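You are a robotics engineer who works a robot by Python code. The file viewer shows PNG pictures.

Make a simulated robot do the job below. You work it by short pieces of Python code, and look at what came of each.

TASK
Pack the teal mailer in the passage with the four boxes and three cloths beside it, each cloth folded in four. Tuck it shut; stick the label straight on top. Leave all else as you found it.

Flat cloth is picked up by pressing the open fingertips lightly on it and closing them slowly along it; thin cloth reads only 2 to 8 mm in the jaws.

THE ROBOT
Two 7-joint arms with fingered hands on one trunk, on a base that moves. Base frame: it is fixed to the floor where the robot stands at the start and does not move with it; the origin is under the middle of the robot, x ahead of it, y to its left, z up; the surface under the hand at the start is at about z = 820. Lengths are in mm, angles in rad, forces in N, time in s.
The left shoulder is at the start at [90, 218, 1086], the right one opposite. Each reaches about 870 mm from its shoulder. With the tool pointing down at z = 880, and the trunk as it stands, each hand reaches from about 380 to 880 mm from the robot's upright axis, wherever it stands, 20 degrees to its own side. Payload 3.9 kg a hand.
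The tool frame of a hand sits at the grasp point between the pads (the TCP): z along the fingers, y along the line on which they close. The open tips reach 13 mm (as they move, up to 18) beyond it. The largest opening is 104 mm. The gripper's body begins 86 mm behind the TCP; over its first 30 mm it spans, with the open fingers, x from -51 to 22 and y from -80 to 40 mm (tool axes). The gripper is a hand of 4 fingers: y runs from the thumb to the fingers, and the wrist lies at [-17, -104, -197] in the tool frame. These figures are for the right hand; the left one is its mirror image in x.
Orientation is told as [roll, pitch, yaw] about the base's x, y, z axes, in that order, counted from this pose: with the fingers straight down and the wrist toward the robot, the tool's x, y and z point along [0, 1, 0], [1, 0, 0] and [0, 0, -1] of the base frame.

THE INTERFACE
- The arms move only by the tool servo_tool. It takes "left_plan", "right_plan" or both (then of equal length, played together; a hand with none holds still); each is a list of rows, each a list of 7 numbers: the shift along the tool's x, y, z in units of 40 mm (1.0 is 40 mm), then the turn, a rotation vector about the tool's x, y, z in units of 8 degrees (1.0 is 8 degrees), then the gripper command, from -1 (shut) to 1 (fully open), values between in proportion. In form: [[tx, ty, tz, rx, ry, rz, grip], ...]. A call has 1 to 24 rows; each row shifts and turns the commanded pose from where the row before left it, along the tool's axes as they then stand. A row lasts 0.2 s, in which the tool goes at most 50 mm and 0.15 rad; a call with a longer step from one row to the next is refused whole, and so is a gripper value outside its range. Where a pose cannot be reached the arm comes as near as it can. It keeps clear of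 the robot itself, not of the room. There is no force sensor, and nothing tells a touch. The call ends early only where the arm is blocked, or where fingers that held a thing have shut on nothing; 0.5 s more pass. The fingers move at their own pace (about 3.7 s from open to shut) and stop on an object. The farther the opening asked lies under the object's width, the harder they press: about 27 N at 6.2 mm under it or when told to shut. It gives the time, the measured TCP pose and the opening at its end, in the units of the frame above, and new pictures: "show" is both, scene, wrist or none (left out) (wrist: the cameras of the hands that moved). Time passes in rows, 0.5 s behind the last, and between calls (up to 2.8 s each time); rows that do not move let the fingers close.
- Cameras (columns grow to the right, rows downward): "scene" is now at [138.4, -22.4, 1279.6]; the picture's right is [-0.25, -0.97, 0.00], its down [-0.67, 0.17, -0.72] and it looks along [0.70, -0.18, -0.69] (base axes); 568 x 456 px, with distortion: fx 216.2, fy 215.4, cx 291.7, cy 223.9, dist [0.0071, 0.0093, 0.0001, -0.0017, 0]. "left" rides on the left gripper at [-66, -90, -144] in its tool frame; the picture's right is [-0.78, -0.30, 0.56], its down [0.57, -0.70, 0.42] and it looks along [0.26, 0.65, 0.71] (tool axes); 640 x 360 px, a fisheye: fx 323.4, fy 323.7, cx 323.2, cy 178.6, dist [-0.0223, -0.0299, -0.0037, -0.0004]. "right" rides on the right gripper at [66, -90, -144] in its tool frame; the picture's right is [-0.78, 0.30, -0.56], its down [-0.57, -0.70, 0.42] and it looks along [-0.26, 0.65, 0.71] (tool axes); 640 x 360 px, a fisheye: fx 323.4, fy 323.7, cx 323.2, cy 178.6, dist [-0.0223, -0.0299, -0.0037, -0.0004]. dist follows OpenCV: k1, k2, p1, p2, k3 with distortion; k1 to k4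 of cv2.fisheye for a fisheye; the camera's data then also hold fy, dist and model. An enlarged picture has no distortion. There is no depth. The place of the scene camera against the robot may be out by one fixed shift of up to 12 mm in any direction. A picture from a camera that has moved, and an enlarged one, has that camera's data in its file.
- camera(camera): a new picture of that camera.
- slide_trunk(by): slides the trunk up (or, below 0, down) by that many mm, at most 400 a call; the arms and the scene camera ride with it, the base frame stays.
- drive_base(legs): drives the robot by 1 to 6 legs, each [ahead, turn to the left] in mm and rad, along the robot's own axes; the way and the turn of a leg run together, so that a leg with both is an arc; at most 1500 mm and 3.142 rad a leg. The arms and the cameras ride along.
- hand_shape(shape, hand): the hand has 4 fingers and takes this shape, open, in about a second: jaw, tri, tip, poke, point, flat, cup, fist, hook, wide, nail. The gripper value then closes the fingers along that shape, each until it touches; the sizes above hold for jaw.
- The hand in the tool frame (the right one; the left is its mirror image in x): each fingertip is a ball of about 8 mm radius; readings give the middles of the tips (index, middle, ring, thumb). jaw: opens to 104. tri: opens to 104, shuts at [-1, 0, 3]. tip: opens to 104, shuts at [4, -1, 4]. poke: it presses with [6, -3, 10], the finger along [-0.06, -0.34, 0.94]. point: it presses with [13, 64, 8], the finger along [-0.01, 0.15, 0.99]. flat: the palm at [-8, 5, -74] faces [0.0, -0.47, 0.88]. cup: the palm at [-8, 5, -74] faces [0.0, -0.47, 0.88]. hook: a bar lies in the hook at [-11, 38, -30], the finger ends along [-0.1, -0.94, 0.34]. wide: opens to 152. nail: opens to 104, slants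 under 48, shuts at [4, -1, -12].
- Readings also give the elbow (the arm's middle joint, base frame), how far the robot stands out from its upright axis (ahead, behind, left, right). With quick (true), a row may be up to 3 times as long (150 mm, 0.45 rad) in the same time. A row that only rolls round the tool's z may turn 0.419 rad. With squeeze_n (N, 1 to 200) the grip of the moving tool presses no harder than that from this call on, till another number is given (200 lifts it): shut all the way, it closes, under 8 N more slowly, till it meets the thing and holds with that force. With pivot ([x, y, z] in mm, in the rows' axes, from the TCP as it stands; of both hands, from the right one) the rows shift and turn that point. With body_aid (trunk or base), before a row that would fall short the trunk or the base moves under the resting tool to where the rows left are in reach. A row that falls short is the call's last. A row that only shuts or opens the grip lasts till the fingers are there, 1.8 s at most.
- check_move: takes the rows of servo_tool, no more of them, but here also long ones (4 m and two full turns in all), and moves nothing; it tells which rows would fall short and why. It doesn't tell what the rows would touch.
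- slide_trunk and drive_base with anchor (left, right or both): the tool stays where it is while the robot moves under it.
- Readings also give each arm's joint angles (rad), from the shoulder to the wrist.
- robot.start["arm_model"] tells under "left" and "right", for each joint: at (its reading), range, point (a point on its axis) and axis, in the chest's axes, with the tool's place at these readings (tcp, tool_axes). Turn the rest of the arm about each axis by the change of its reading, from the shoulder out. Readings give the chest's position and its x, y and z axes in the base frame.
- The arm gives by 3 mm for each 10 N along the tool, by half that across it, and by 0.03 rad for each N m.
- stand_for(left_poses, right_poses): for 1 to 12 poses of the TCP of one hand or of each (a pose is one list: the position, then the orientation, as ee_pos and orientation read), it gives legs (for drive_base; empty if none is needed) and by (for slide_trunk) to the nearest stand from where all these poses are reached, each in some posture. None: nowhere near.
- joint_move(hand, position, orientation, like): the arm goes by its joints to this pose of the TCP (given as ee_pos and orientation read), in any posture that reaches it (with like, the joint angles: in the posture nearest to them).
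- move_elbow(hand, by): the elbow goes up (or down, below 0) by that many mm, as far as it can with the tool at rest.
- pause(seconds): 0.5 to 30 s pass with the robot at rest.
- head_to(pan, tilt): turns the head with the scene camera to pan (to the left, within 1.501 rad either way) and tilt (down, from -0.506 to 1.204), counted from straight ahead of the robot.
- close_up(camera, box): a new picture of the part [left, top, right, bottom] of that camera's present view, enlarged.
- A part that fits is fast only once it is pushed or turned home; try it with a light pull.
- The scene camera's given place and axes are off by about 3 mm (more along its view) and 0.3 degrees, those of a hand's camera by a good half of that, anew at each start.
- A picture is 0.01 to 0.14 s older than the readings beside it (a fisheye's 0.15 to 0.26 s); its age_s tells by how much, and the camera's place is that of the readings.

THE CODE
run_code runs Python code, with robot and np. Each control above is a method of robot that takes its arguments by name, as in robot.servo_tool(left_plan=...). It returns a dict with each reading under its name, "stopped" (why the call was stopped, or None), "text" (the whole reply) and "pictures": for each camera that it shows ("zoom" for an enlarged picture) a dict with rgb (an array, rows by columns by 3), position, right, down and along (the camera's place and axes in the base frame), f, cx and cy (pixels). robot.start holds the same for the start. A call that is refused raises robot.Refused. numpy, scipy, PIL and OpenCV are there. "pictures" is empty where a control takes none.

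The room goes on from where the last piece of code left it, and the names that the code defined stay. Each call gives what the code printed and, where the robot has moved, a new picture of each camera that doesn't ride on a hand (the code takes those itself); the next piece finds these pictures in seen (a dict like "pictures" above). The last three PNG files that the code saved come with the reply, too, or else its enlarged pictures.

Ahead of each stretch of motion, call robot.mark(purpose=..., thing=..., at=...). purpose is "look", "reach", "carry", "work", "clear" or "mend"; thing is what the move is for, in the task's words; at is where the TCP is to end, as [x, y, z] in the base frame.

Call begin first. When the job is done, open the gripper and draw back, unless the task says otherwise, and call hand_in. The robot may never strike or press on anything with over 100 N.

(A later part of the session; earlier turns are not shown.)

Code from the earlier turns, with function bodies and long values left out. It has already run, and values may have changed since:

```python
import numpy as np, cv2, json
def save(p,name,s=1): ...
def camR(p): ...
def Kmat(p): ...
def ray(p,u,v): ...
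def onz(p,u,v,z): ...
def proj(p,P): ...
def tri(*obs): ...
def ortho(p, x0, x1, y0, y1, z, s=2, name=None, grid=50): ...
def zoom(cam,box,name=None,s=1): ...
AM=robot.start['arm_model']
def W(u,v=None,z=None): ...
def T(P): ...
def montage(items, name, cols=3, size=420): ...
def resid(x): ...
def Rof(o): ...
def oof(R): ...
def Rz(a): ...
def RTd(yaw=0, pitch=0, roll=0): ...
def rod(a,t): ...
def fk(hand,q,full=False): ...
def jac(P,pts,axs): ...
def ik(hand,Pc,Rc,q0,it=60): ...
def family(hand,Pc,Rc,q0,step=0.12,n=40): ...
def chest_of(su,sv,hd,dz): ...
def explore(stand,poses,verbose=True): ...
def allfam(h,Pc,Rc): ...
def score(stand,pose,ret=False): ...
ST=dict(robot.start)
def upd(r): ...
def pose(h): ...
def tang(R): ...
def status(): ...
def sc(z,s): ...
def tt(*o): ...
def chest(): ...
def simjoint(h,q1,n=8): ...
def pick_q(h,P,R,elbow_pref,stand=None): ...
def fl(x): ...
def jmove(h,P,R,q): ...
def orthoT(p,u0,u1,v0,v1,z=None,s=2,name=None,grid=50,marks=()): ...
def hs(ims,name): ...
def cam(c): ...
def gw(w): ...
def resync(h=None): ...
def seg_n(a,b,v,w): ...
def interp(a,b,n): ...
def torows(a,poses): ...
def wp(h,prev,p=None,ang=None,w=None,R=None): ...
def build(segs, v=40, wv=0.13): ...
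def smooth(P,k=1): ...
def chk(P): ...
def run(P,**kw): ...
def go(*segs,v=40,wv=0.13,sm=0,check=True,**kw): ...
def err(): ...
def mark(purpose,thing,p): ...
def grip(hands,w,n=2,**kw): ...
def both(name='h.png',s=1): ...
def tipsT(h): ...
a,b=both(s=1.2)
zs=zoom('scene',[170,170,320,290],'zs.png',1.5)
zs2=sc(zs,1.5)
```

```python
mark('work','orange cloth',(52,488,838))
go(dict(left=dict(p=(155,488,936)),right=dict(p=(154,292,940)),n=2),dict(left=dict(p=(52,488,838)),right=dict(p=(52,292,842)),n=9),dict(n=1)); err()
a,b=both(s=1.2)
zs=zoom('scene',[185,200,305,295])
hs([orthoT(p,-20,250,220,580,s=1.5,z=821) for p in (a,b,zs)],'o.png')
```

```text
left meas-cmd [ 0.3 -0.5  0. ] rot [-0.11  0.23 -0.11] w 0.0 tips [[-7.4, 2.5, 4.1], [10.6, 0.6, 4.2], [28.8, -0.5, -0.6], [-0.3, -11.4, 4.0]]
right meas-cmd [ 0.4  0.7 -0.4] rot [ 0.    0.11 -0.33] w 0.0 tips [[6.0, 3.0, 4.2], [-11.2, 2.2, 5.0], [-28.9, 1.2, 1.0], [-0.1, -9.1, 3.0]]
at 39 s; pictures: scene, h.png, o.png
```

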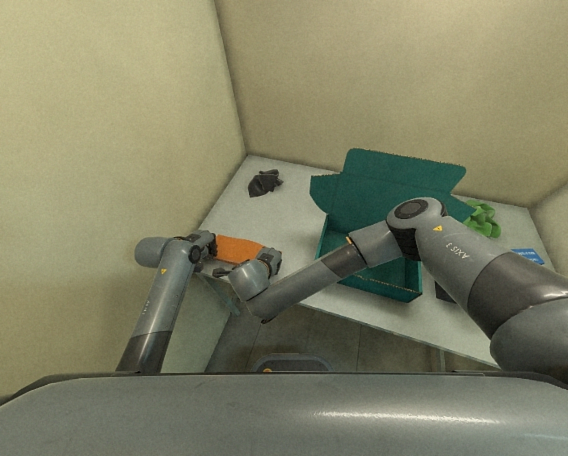

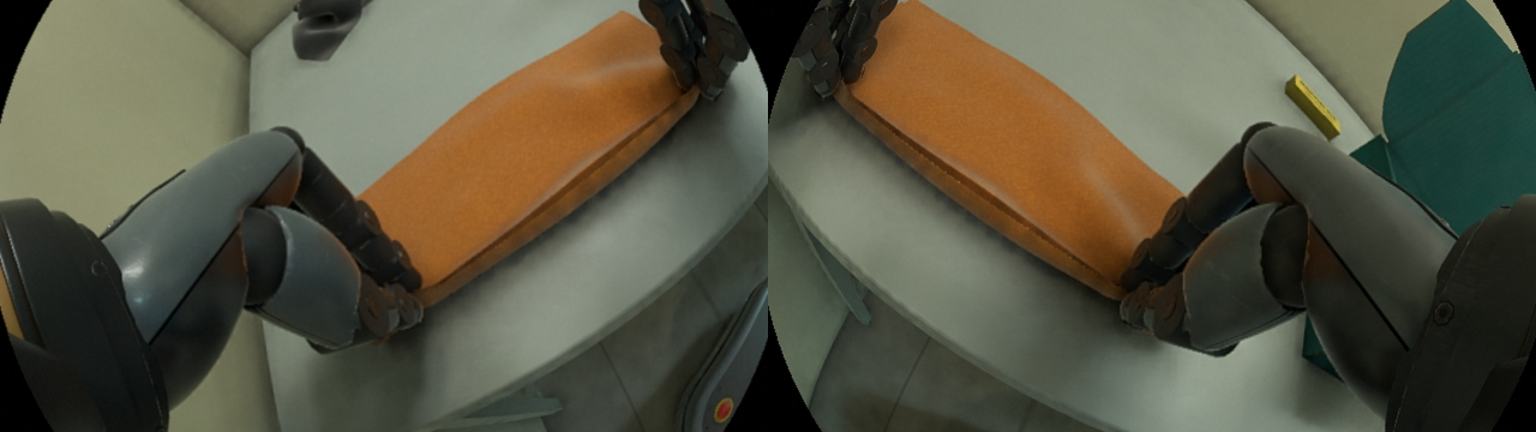

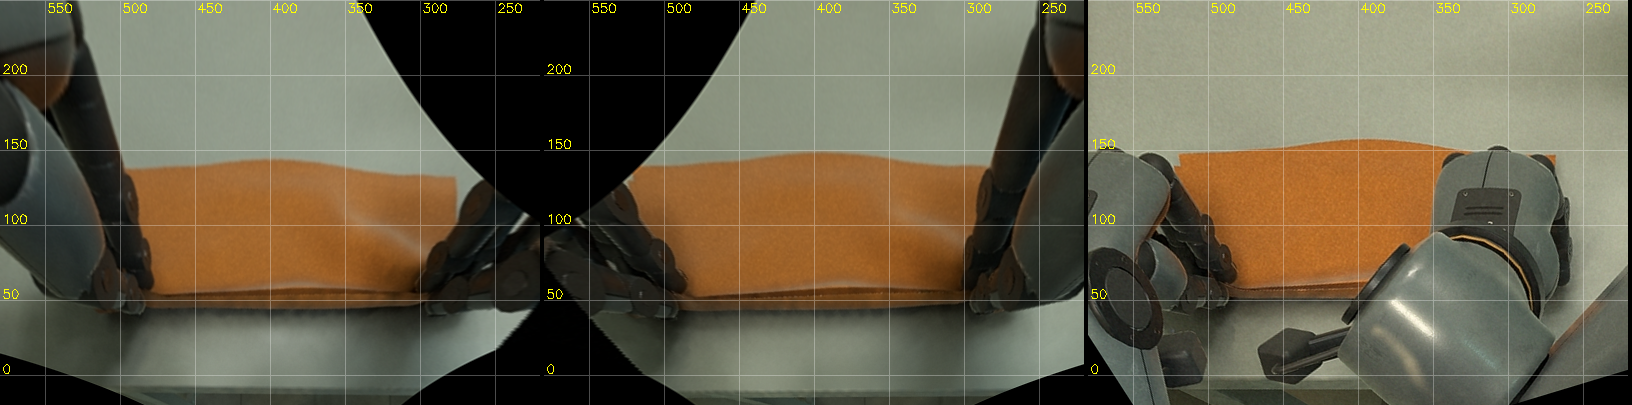

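```python
mark('clear','orange cloth',(50,500,930))
go(dict(left=dict(p=(42,488,839),w=30),right=dict(p=(42,292,843),w=30),n=5),dict(n=2),dict(left=dict(p=(40,488,880),w=44),right=dict(p=(40,292,884),w=44),n=3),dict(n=1)); err()
a,b=both(s=1.2)
zs=zoom('scene',[185,200,305,295])
hs([orthoT(p,-20,250,220,580,s=1.5,z=821) for p in (a,b,zs)],'o.png')
```

```text
left meas-cmd [-0.2  0.3  0.1] rot [-0.11  0.23  0.01] w 42.7 tips [[-8.9, 29.0, 4.2], [11.6, 28.7, 3.4], [32.6, 28.2, 0.2], [0.0, -31.3, 3.4]]
right meas-cmd [-0.4  0.3  0. ] rot [ 0.    0.11 -0.33] w 42.5 tips [[8.8, 30.7, 3.8], [-11.5, 30.3, 3.5], [-31.4, 30.3, 0.4], [-0.1, -31.2, 2.7]]
at 41 s; pictures: scene, h.png, o.png
```

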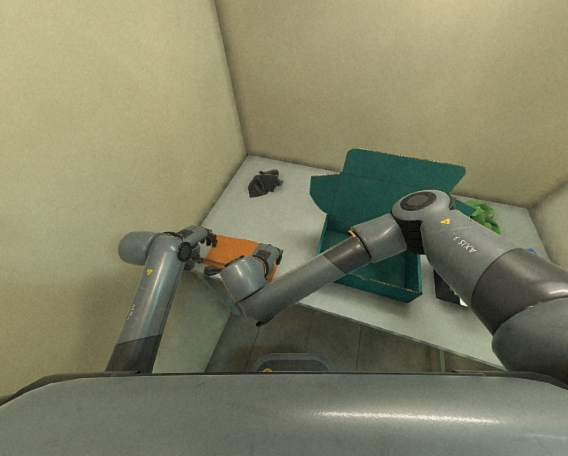

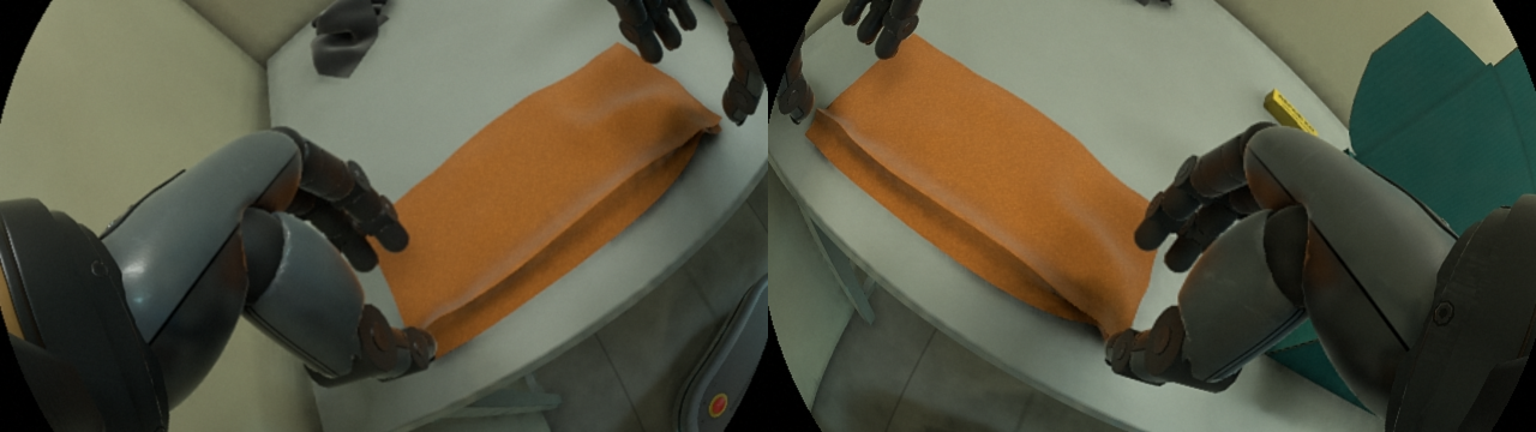

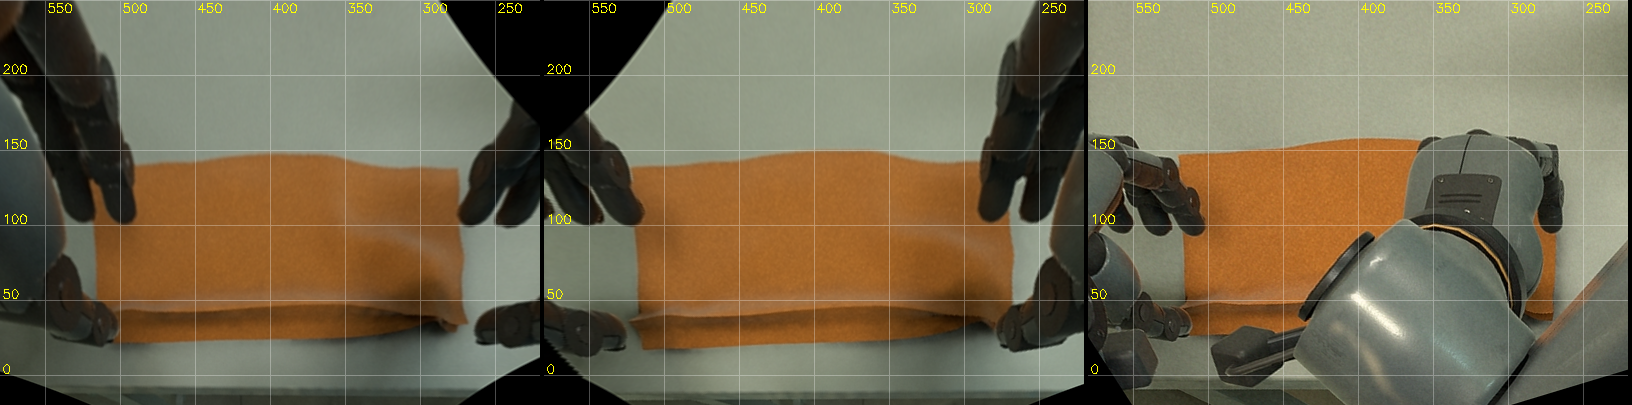

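```python
montage([('left',570,90,50),('right',80,90,55)],'m.png',cols=2,size=700);
def q_now(h): return np.array(ST[h+'_joint angles'])
def track(P,h,every=2):
    # predicted elbow/wrist along a plan, min-norm tracking
    C,RC=chest(); q=q_now(h); lo,hi=np.array(AM[h]['range']).T
    for i,p in enumerate(P[h]):
        q,ok=ik(h,RC.T@(p[0]-C),RC.T@p[1],q,30); pts=fk(h,q,True)[2]
        if i%every==0 or not ok or i==len(P[h])-1: print(h,i,ok,'tcp',T(p[0]).round(0),'wr',T(C+RC@pts[5]).round(0),'el',T(C+RC@pts[3]).round(0),'m',np.minimum(q-lo,hi-q).min().round(2))
P=build([dict(left=dict(p=(250,490,940),ang=(10,-10)),right=dict(p=(60,330,890),ang=(45,))),dict(right=dict(p=(84,394,860),ang=(90,)))])
print(chk(P)); track(P,'left'); track(P,'right')
```

```text
every row is in reach
left 0 True tcp [ 70. 488. 889.] wr [ -40.  502. 1083.] el [-362.  383. 1021.] m 0.44
left 2 True tcp [130. 489. 906.] wr [  10.  496. 1094.] el [-312.  387. 1018.] m 0.56
left 4 True tcp [190. 489. 923.] wr [  61.  490. 1105.] el [-262.  389. 1022.] m 0.57
left 6 True tcp [250. 490. 940.] wr [ 112.  483. 1115.] el [-213.  389. 1034.] m 0.53
left 8 True tcp [250. 490. 940.] wr [ 112.  483. 1115.] el [-213.  389. 1034.] m 0.53
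left 10 True tcp [250. 490. 940.] wr [ 112.  483. 1115.] el [-213.  389. 1034.] m 0.53
left 12 True tcp [250. 490. 940.] wr [ 112.  483. 1115.] el [-213.  389. 1034.] m 0.53
left 13 True tcp [250. 490. 940.] wr [ 112.  483. 1115.] el [-213.  389. 1034.] m 0.53
right 0 True tcp [ 43. 297. 885.] wr [ -59.  269. 1081.] el [  92.  -25. 1197.] m 0.42
right 2 True tcp [ 49. 308. 887.] wr [ -44.  258. 1083.] el [ 101.  -31. 1216.] m 0.59
right 4 True tcp [ 54. 319. 888.] wr [ -25.  249. 1085.] el [ 108.  -38. 1233.] m 0.59
right 6 True tcp [ 60. 330. 890.] wr [  -2.  244. 1087.] el [ 113.  -43. 1249.] m 0.61
right 8 True tcp [ 67. 348. 881.] wr [  26.  251. 1078.] el [ 114.  -36. 1257.] m 0.59
right 10 True tcp [ 74. 367. 873.] wr [  55.  262. 1069.] el [ 113.  -21. 1265.] m 0.55
right 12 True tcp [ 81. 385. 864.] wr [  86.  279. 1061.] el [ 107.    4. 1276.] m 0.48
right 13 True tcp [ 84. 394. 860.] wr [ 101.  290. 1057.] el [ 102.   21. 1281.] m 0.42
at 41 s; pictures: scene, m.png
```

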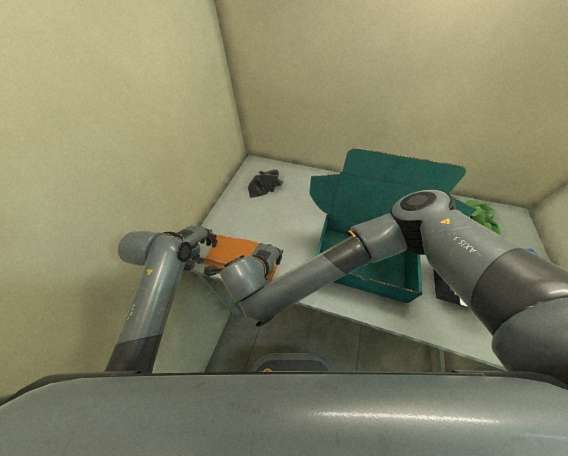

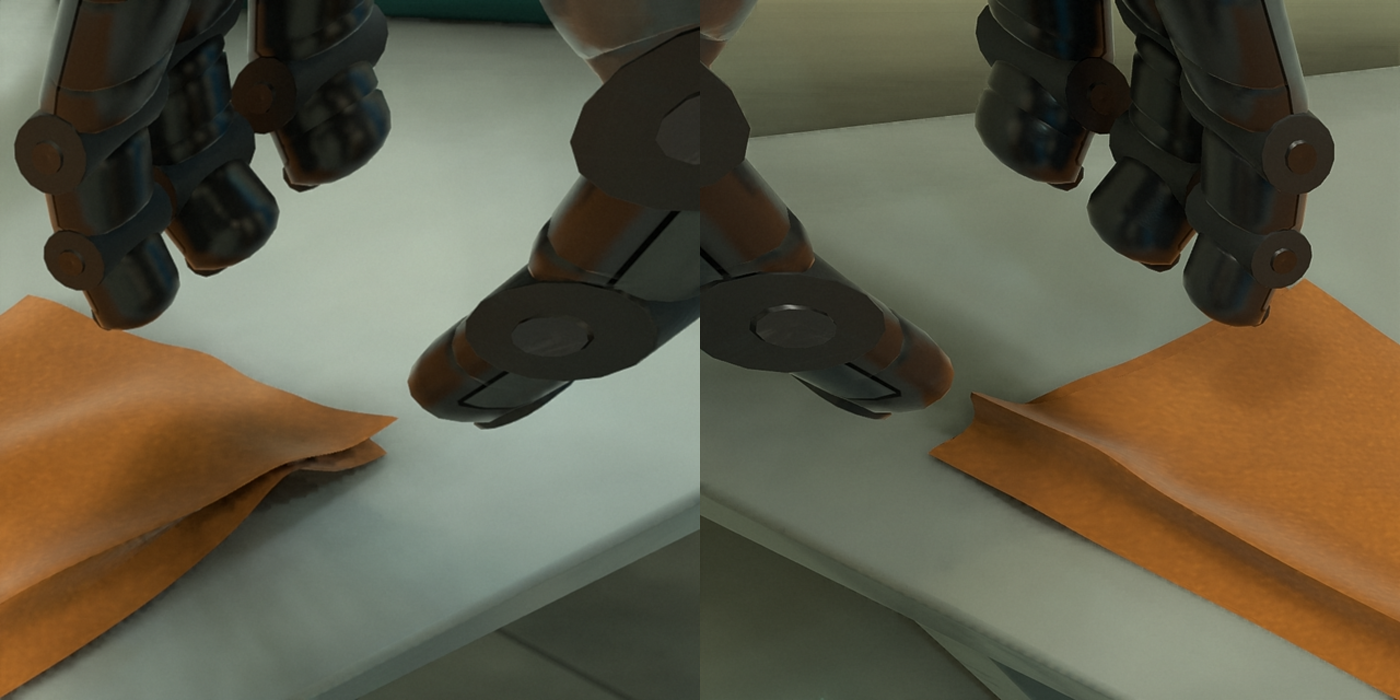

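```python
mark('reach','orange cloth',(84,394,833))
go(dict(left=dict(p=(-10,520,905)),right=dict(p=(60,330,885),ang=(45,),w=36)),dict(right=dict(p=(84,394,858),ang=(90,),w=36)),dict(n=1),sm=1); status(); err()
free=np.array(ST['right_fingertips'])
a,b=both(s=1.2)
hs([orthoT(p,-20,250,220,580,s=1.5,z=822,marks=tipsT('right')) for p in (a,b)],'o.png')
```

```text
t 44.4 stopped None
left T [ -9.6 519.8 905.2] ypr [ 0.   0.2 -0.2] grip 43.2 jaw elbow [-423.  386. 1038.] q [-0.39  0.31  0.07  2.26  0.51 -1.25 -0.25]
right T [ 84.7 394.8 857.3] ypr [90.   0.1  0. ] grip 36.7 jaw elbow [ 101.   22. 1279.] q [ 1.52  0.25 -2.15  1.45  0.5  -0.14  1.29]
base [-316.   91.] 16.9 chest z 1301.1 out [530.0, 240.0, 410.0, 290.0]
left meas-cmd [ 0.4 -0.2  0.2] rot [-0.23  0.23  0.01] w 43.2 tips [[-8.9, 29.0, 4.2], [11.6, 28.7, 3.4], [32.5, 30.4, 0.1], [0.0, -31.3, 3.4]]
right meas-cmd [ 0.7  0.8 -0.7] rot [-0.11 -0.    0.02] w 36.7 tips [[9.2, 26.6, 3.9], [-11.5, 26.9, 3.9], [-31.8, 26.0, 0.9], [0.4, -27.2, 2.6]]
at 44 s; pictures: scene, h.png, o.png
```

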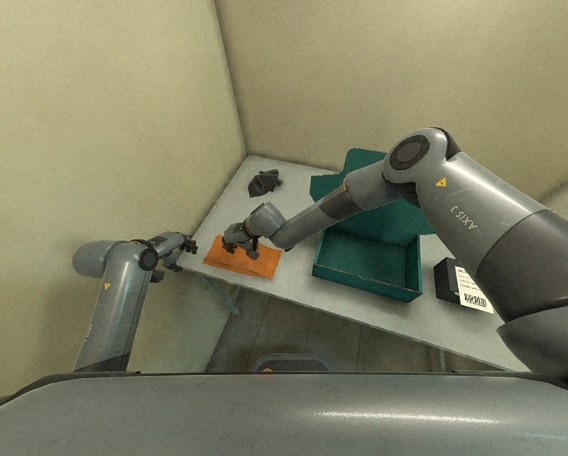

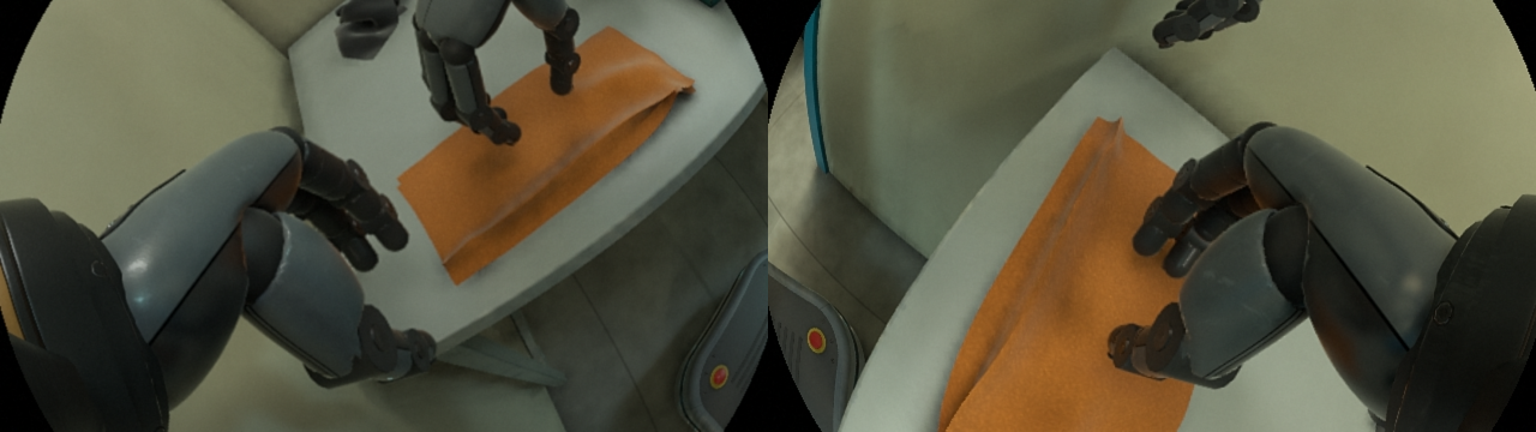

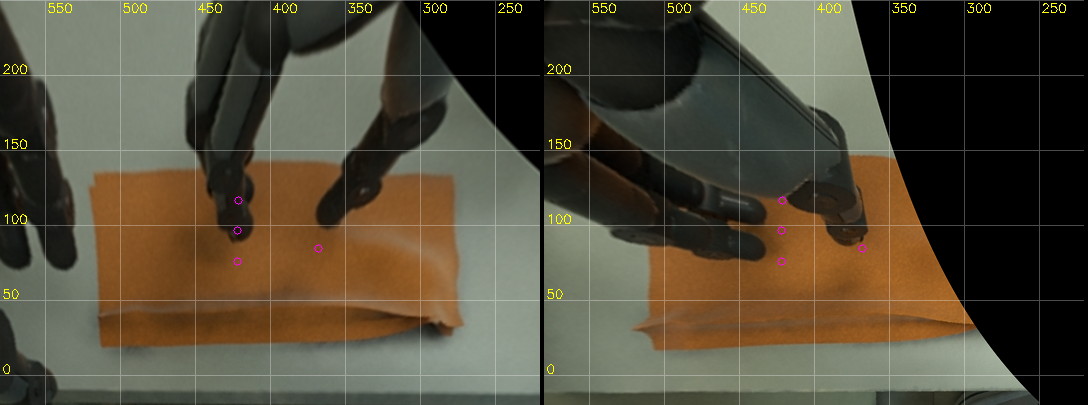

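```python
go(dict(right=dict(p=(81,391,838)),n=2),dict(right=dict(p=(81,391,831)),n=2),dict(n=1)); err()
print((np.array(ST['right_fingertips'])-free).round(1))
a,b=both(s=1.2)
hs([orthoT(p,-20,250,220,580,s=1.5,z=822,marks=tipsT('right')) for p in (a,b)],'o.png')
```

```text
left meas-cmd [-0.1 -0.6  0.7] rot [-0.11  0.23  0.01] w 43.2 tips [[-8.9, 29.0, 4.2], [11.6, 28.7, 3.4], [32.5, 30.4, 0.1], [0.0, -31.3, 3.4]]
right meas-cmd [-0.4  0.3  2. ] rot [-0.11 -0.11 -0.09] w 37.0 tips [[9.2, 26.6, 3.9], [-11.5, 26.9, 3.9], [-31.8, 26.0, 0.9], [0.4, -27.2, 2.6]]
[[0. 0. 0.]
 [0. 0. 0.]
 [0. 0. 0.]
 [0. 0. 0.]]
at 45 s; pictures: scene, h.png, o.png
```

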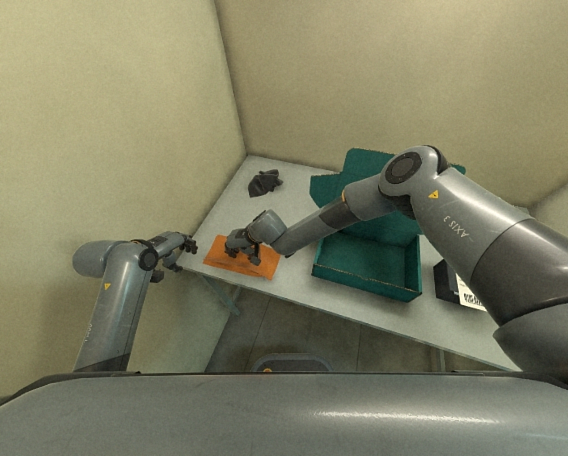

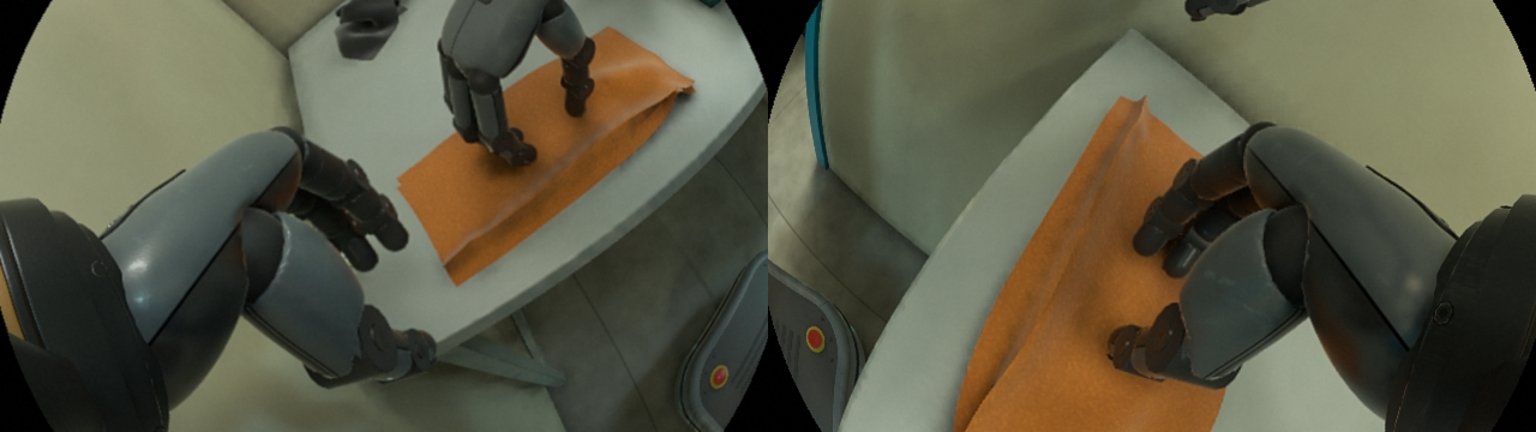

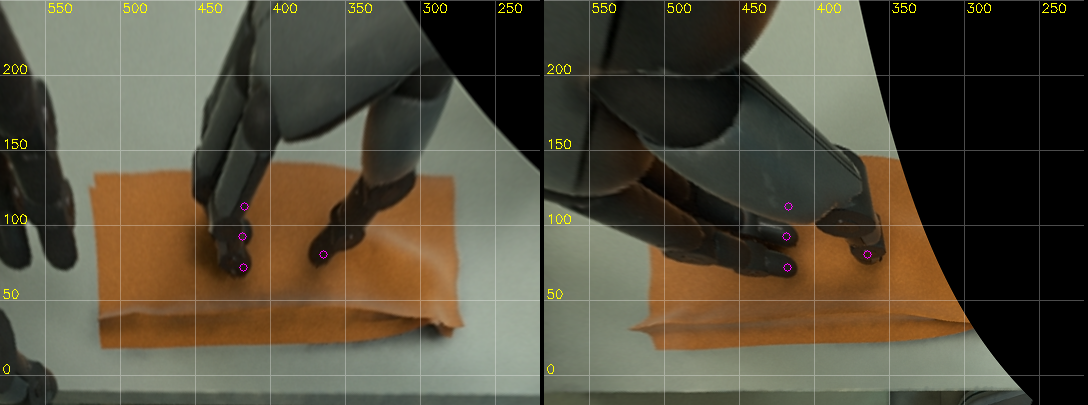

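```python
mark('work','orange cloth',(81,391,833))
go(dict(right=dict(p=(81,391,829)),n=1)); grip('right',0,n=3); err()
a,b=both(s=1.2)
hs([orthoT(p,-20,250,220,580,s=1.5,z=822,marks=tipsT('right')) for p in (a,b)],'o.png')
montage([('left',450,110,90),('right',300,250,70)],'m.png',cols=2,size=700);
```

```text
left meas-cmd [-0.1 -0.5  1. ] rot [-0.11  0.23  0.01] w 43.2 tips [[-8.9, 29.0, 4.2], [11.6, 28.7, 3.4], [32.5, 30.4, 0.1], [0.0, -31.3, 3.4]]
right meas-cmd [-0.1  1.3  3.9] rot [ 0.23 -0.23 -0.09] w 0.0 tips [[7.2, 2.5, 3.6], [-11.1, 1.6, 4.4], [-28.7, 1.1, 0.9], [0.4, -12.9, 3.0]]
at 49 s; pictures: scene, h.png, o.png, m.png
```

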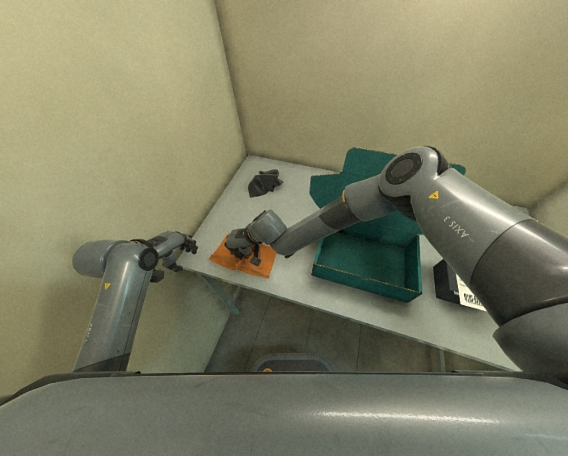

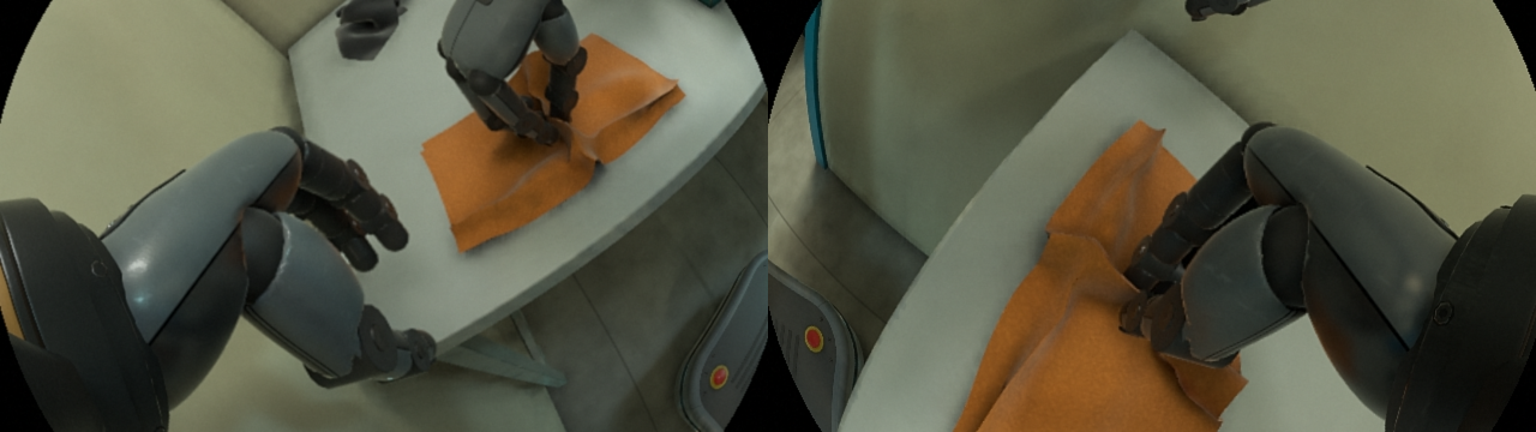

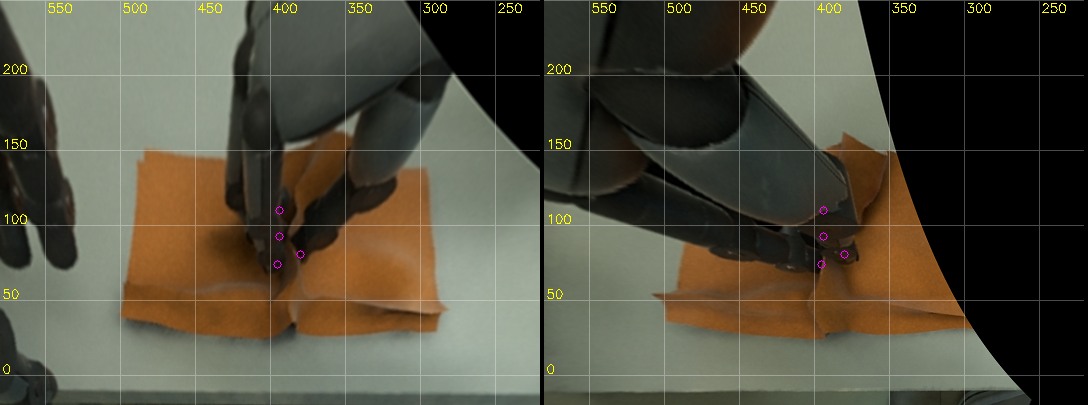

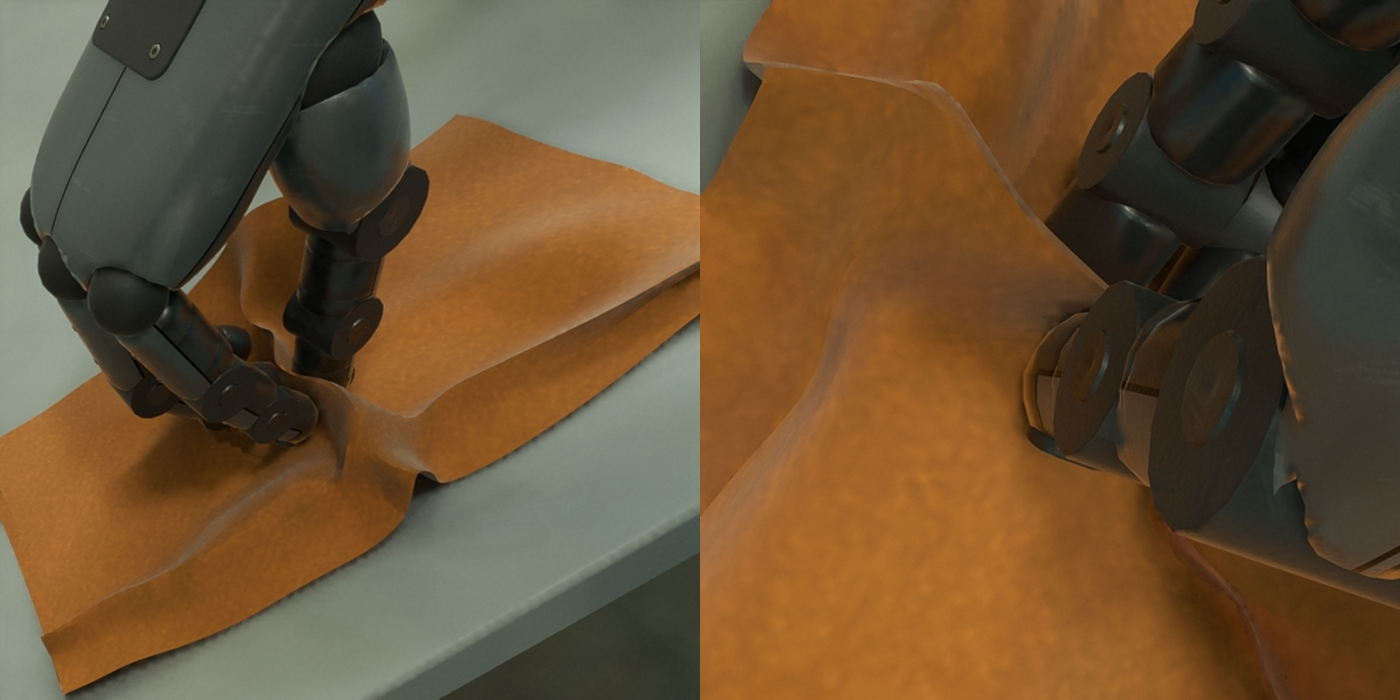

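```python
mark('work','orange cloth',(81,391,975))
go(dict(right=dict(p=(81,391,860)),n=2),dict(right=dict(p=(81,388,975)),n=5),dict(n=1)); status(); err()
a,b=both(s=1.2)
zs=zoom('scene',[170,190,300,300],'zs.png',1.5)
montage([('left',480,90,90),('right',280,280,80)],'m.png',cols=2,size=700);
```

```text
t 51.0 stopped None
left T [ -9.1 520.3 905.3] ypr [ 0.   0.3 -0.2] grip 43.2 jaw elbow [-422.  387. 1038.] q [-0.39  0.31  0.07  2.26  0.51 -1.25 -0.25]
right T [ 81.5 388.3 974.2] ypr [89.8  0.1  0. ] grip 0.0 jaw elbow [  99.   13. 1394.] q [ 1.87  0.4  -2.16  1.76  0.67 -0.13  1.33]
base [-316.   91.] 16.9 chest z 1300.9 out [520.0, 240.0, 400.0, 280.0]
left meas-cmd [0.9 0.3 0.3] rot [-0.23  0.29  0.01] w 43.2 tips [[-8.9, 29.0, 4.2], [11.6, 28.7, 3.4], [32.5, 30.4, 0.1], [0.0, -31.3, 3.4]]
right meas-cmd [ 0.5  0.3 -0.8] rot [-0.11  0.   -0.21] w 0.0 tips [[7.2, 2.2, 3.8], [-10.0, 2.4, 4.7], [-28.7, 1.1, 0.9], [-0.4, -12.2, 2.4]]
at 53 s; pictures: scene, h.png, zs.png, m.png
```

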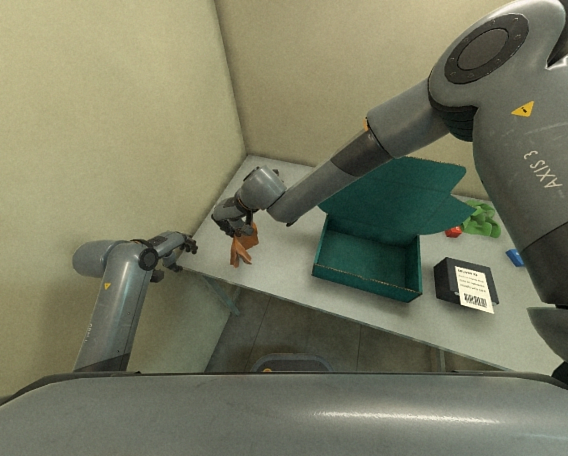

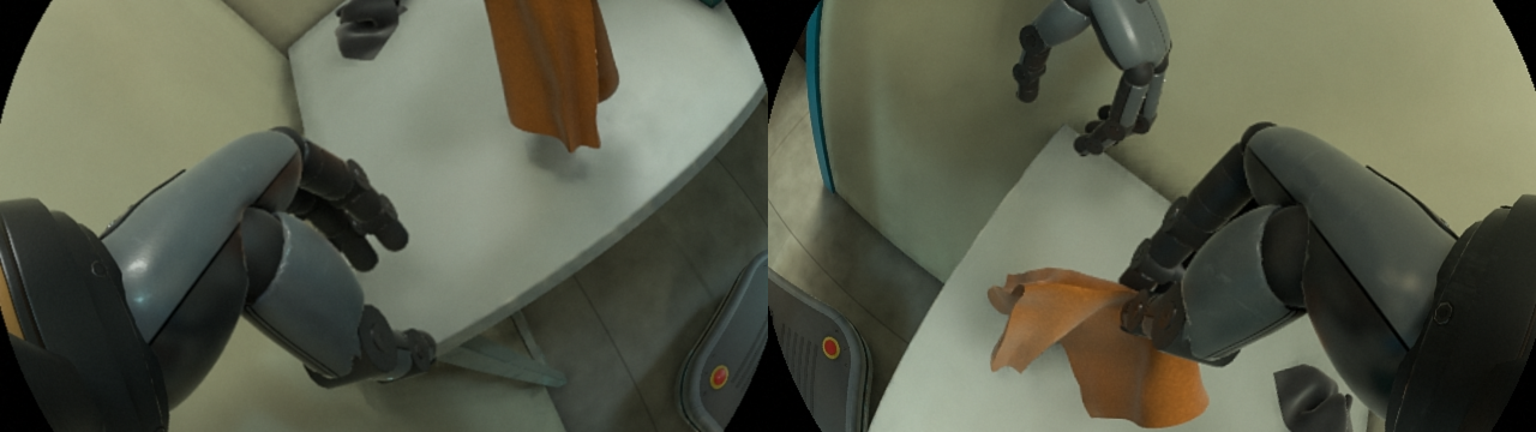

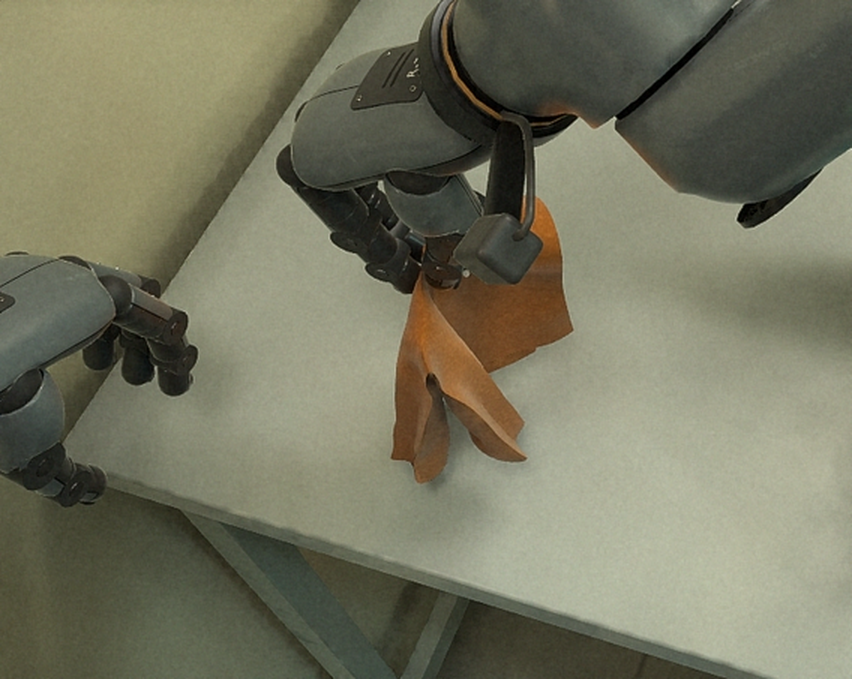

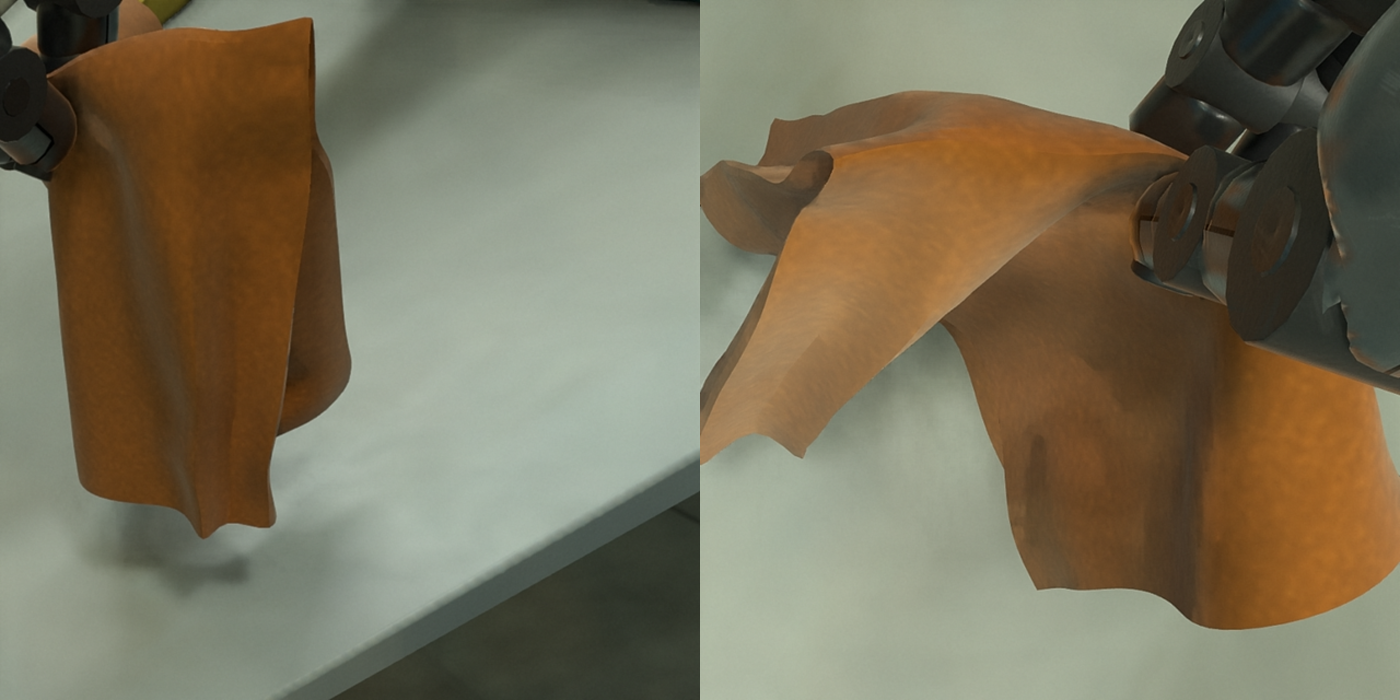

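```python
zs2=sc(zs,1.5)
MM=montage([('left',480,90,90),('right',330,290,70),('scene',243,245,26),('left',470,40,40)],'m.png',cols=2,size=700)
for n,(u,v,z) in dict(pinch=(420,285,966),fartop=(540,198,960),farbot=(573,332,850),midbot=(490,372,850),nearL=(428,483,840),nearL2=(392,459,840),nearR=(527,460,845),nearR2=(524,420,845),neartop=(433,375,945)).items():
    print(n,T(onz(zs2,u,v,z)).round(0))
```

```text
pinch [ 83. 388. 966.]
fartop [150. 357. 960.]
farbot [139. 349. 850.]
midbot [102. 383. 850.]
nearL [ 36. 391. 840.]
nearL2 [ 43. 416. 840.]
nearR [ 62. 345. 845.]
nearR2 [ 83. 356. 845.]
neartop [ 50. 371. 945.]
at 53 s; pictures: m.png
```

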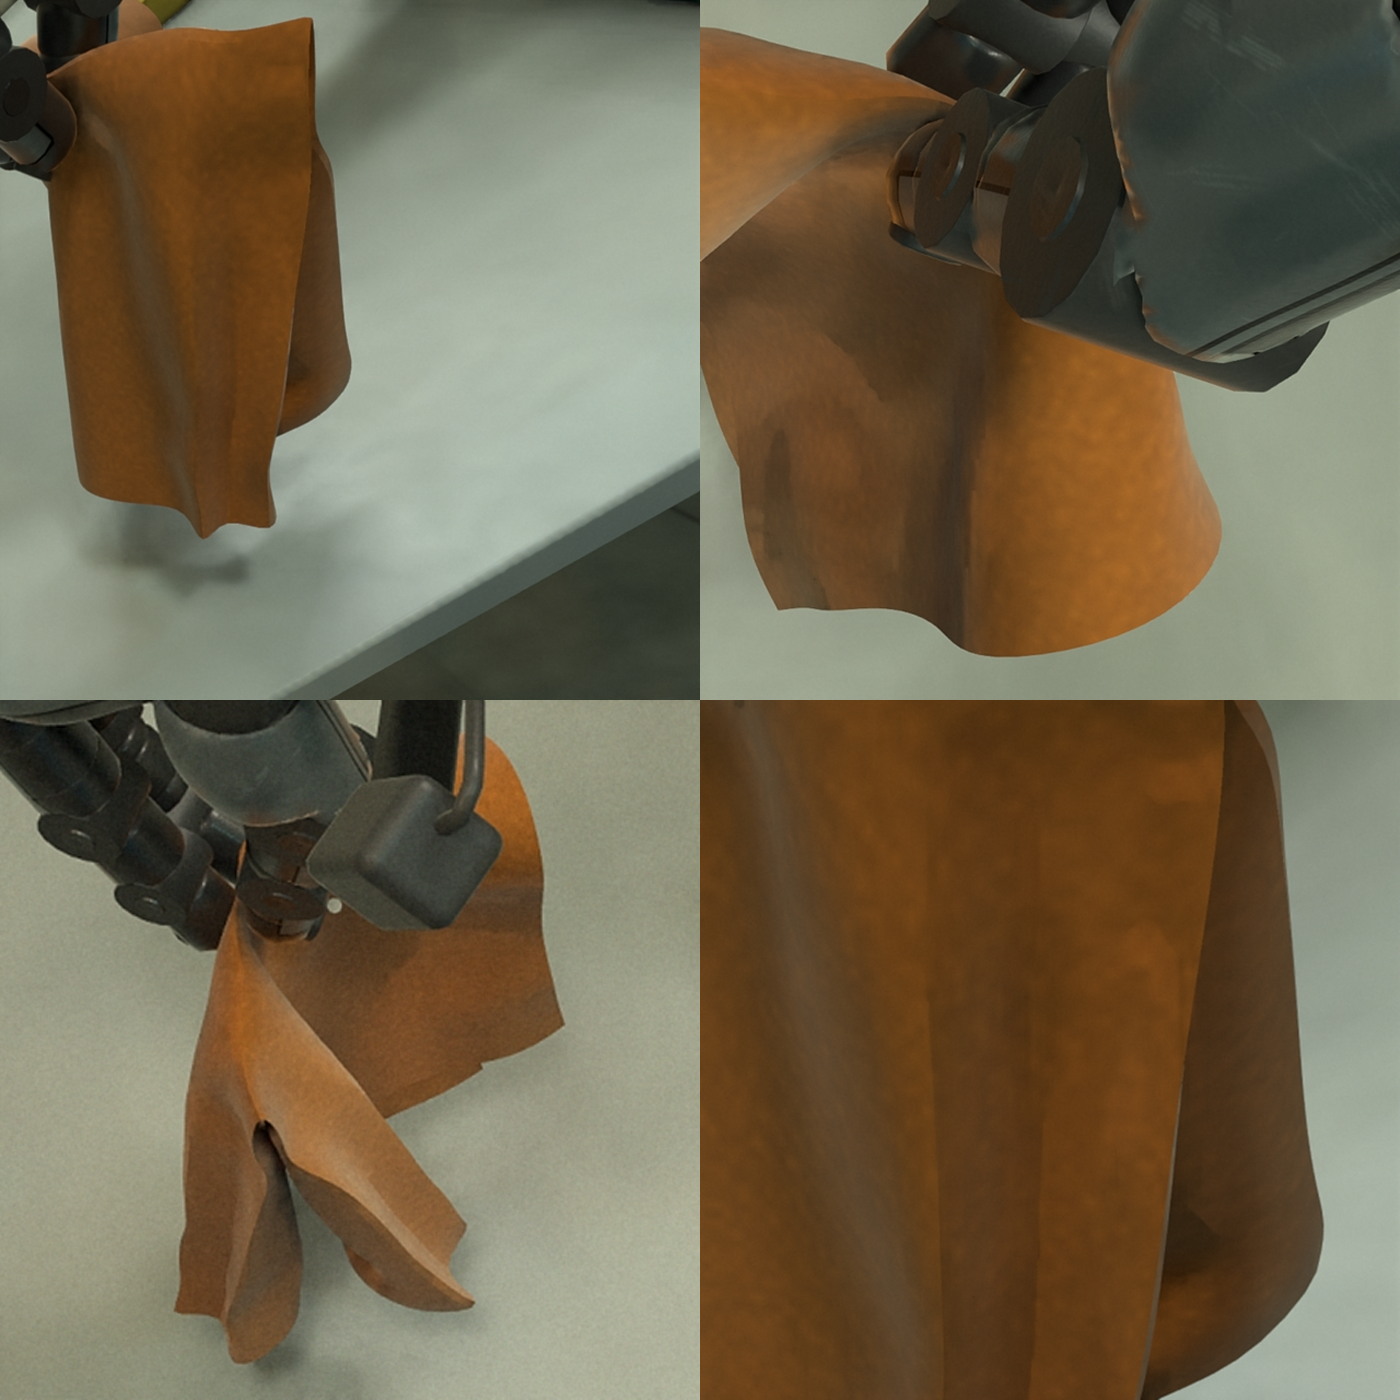

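```python
segs=[dict(right=dict(p=(110,300,1050))),dict(right=dict(p=(172,60,1058))),dict(right=dict(p=(176,-105,1020))),dict(right=dict(p=(176,-112,965))),dict(right=dict(p=(176,2,846)))]
P=build(segs); print(chk(P)); track(P,'right')
zm=zoom('scene',[300,215,440,320],'zm.png',2)
hs([orthoT(zm,50,330,-200,200,s=2,z=z) for z in (911,823)],'o.png')
```

```text
every row is in reach
right 0 True tcp [  91.  359. 1000.] wr [ 107.  254. 1197.] el [  99.  -15. 1421.] m 0.38
right 2 True tcp [ 110.  300. 1050.] wr [ 127.  196. 1247.] el [  82.  -66. 1476.] m 0.26
right 4 True tcp [ 128.  231. 1052.] wr [ 145.  127. 1249.] el [  75. -123. 1485.] m 0.13
right 6 True tcp [ 145.  163. 1055.] wr [ 162.   58. 1251.] el [  61. -189. 1473.] m 0.03
right 8 True tcp [ 163.   94. 1057.] wr [ 180.  -10. 1253.] el [  34. -254. 1451.] m 0.03
right 10 True tcp [ 173.   27. 1050.] wr [ 189.  -78. 1247.] el [-1.000e+00 -3.010e+02  1.428e+03] m 0.03
right 12 True tcp [ 174.  -39. 1035.] wr [ 191. -143. 1232.] el [ -38. -332. 1407.] m 0.03
right 14 True tcp [ 176. -105. 1020.] wr [ 193. -209. 1216.] el [ -68. -350. 1393.] m 0.03
right 16 True tcp [ 176. -112.  965.] wr [ 193. -216. 1162.] el [ -36. -337. 1391.] m 0.03
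right 18 True tcp [176. -66. 917.] wr [ 193. -171. 1114.] el [  11. -311. 1374.] m 0.11
right 20 True tcp [176. -21. 870.] wr [ 193. -125. 1066.] el [  46. -286. 1338.] m 0.27
right 21 True tcp [176.   2. 846.] wr [ 193. -102. 1042.] el [  59. -273. 1315.] m 0.34
at 53 s; pictures: scene, zm.png, o.png
```

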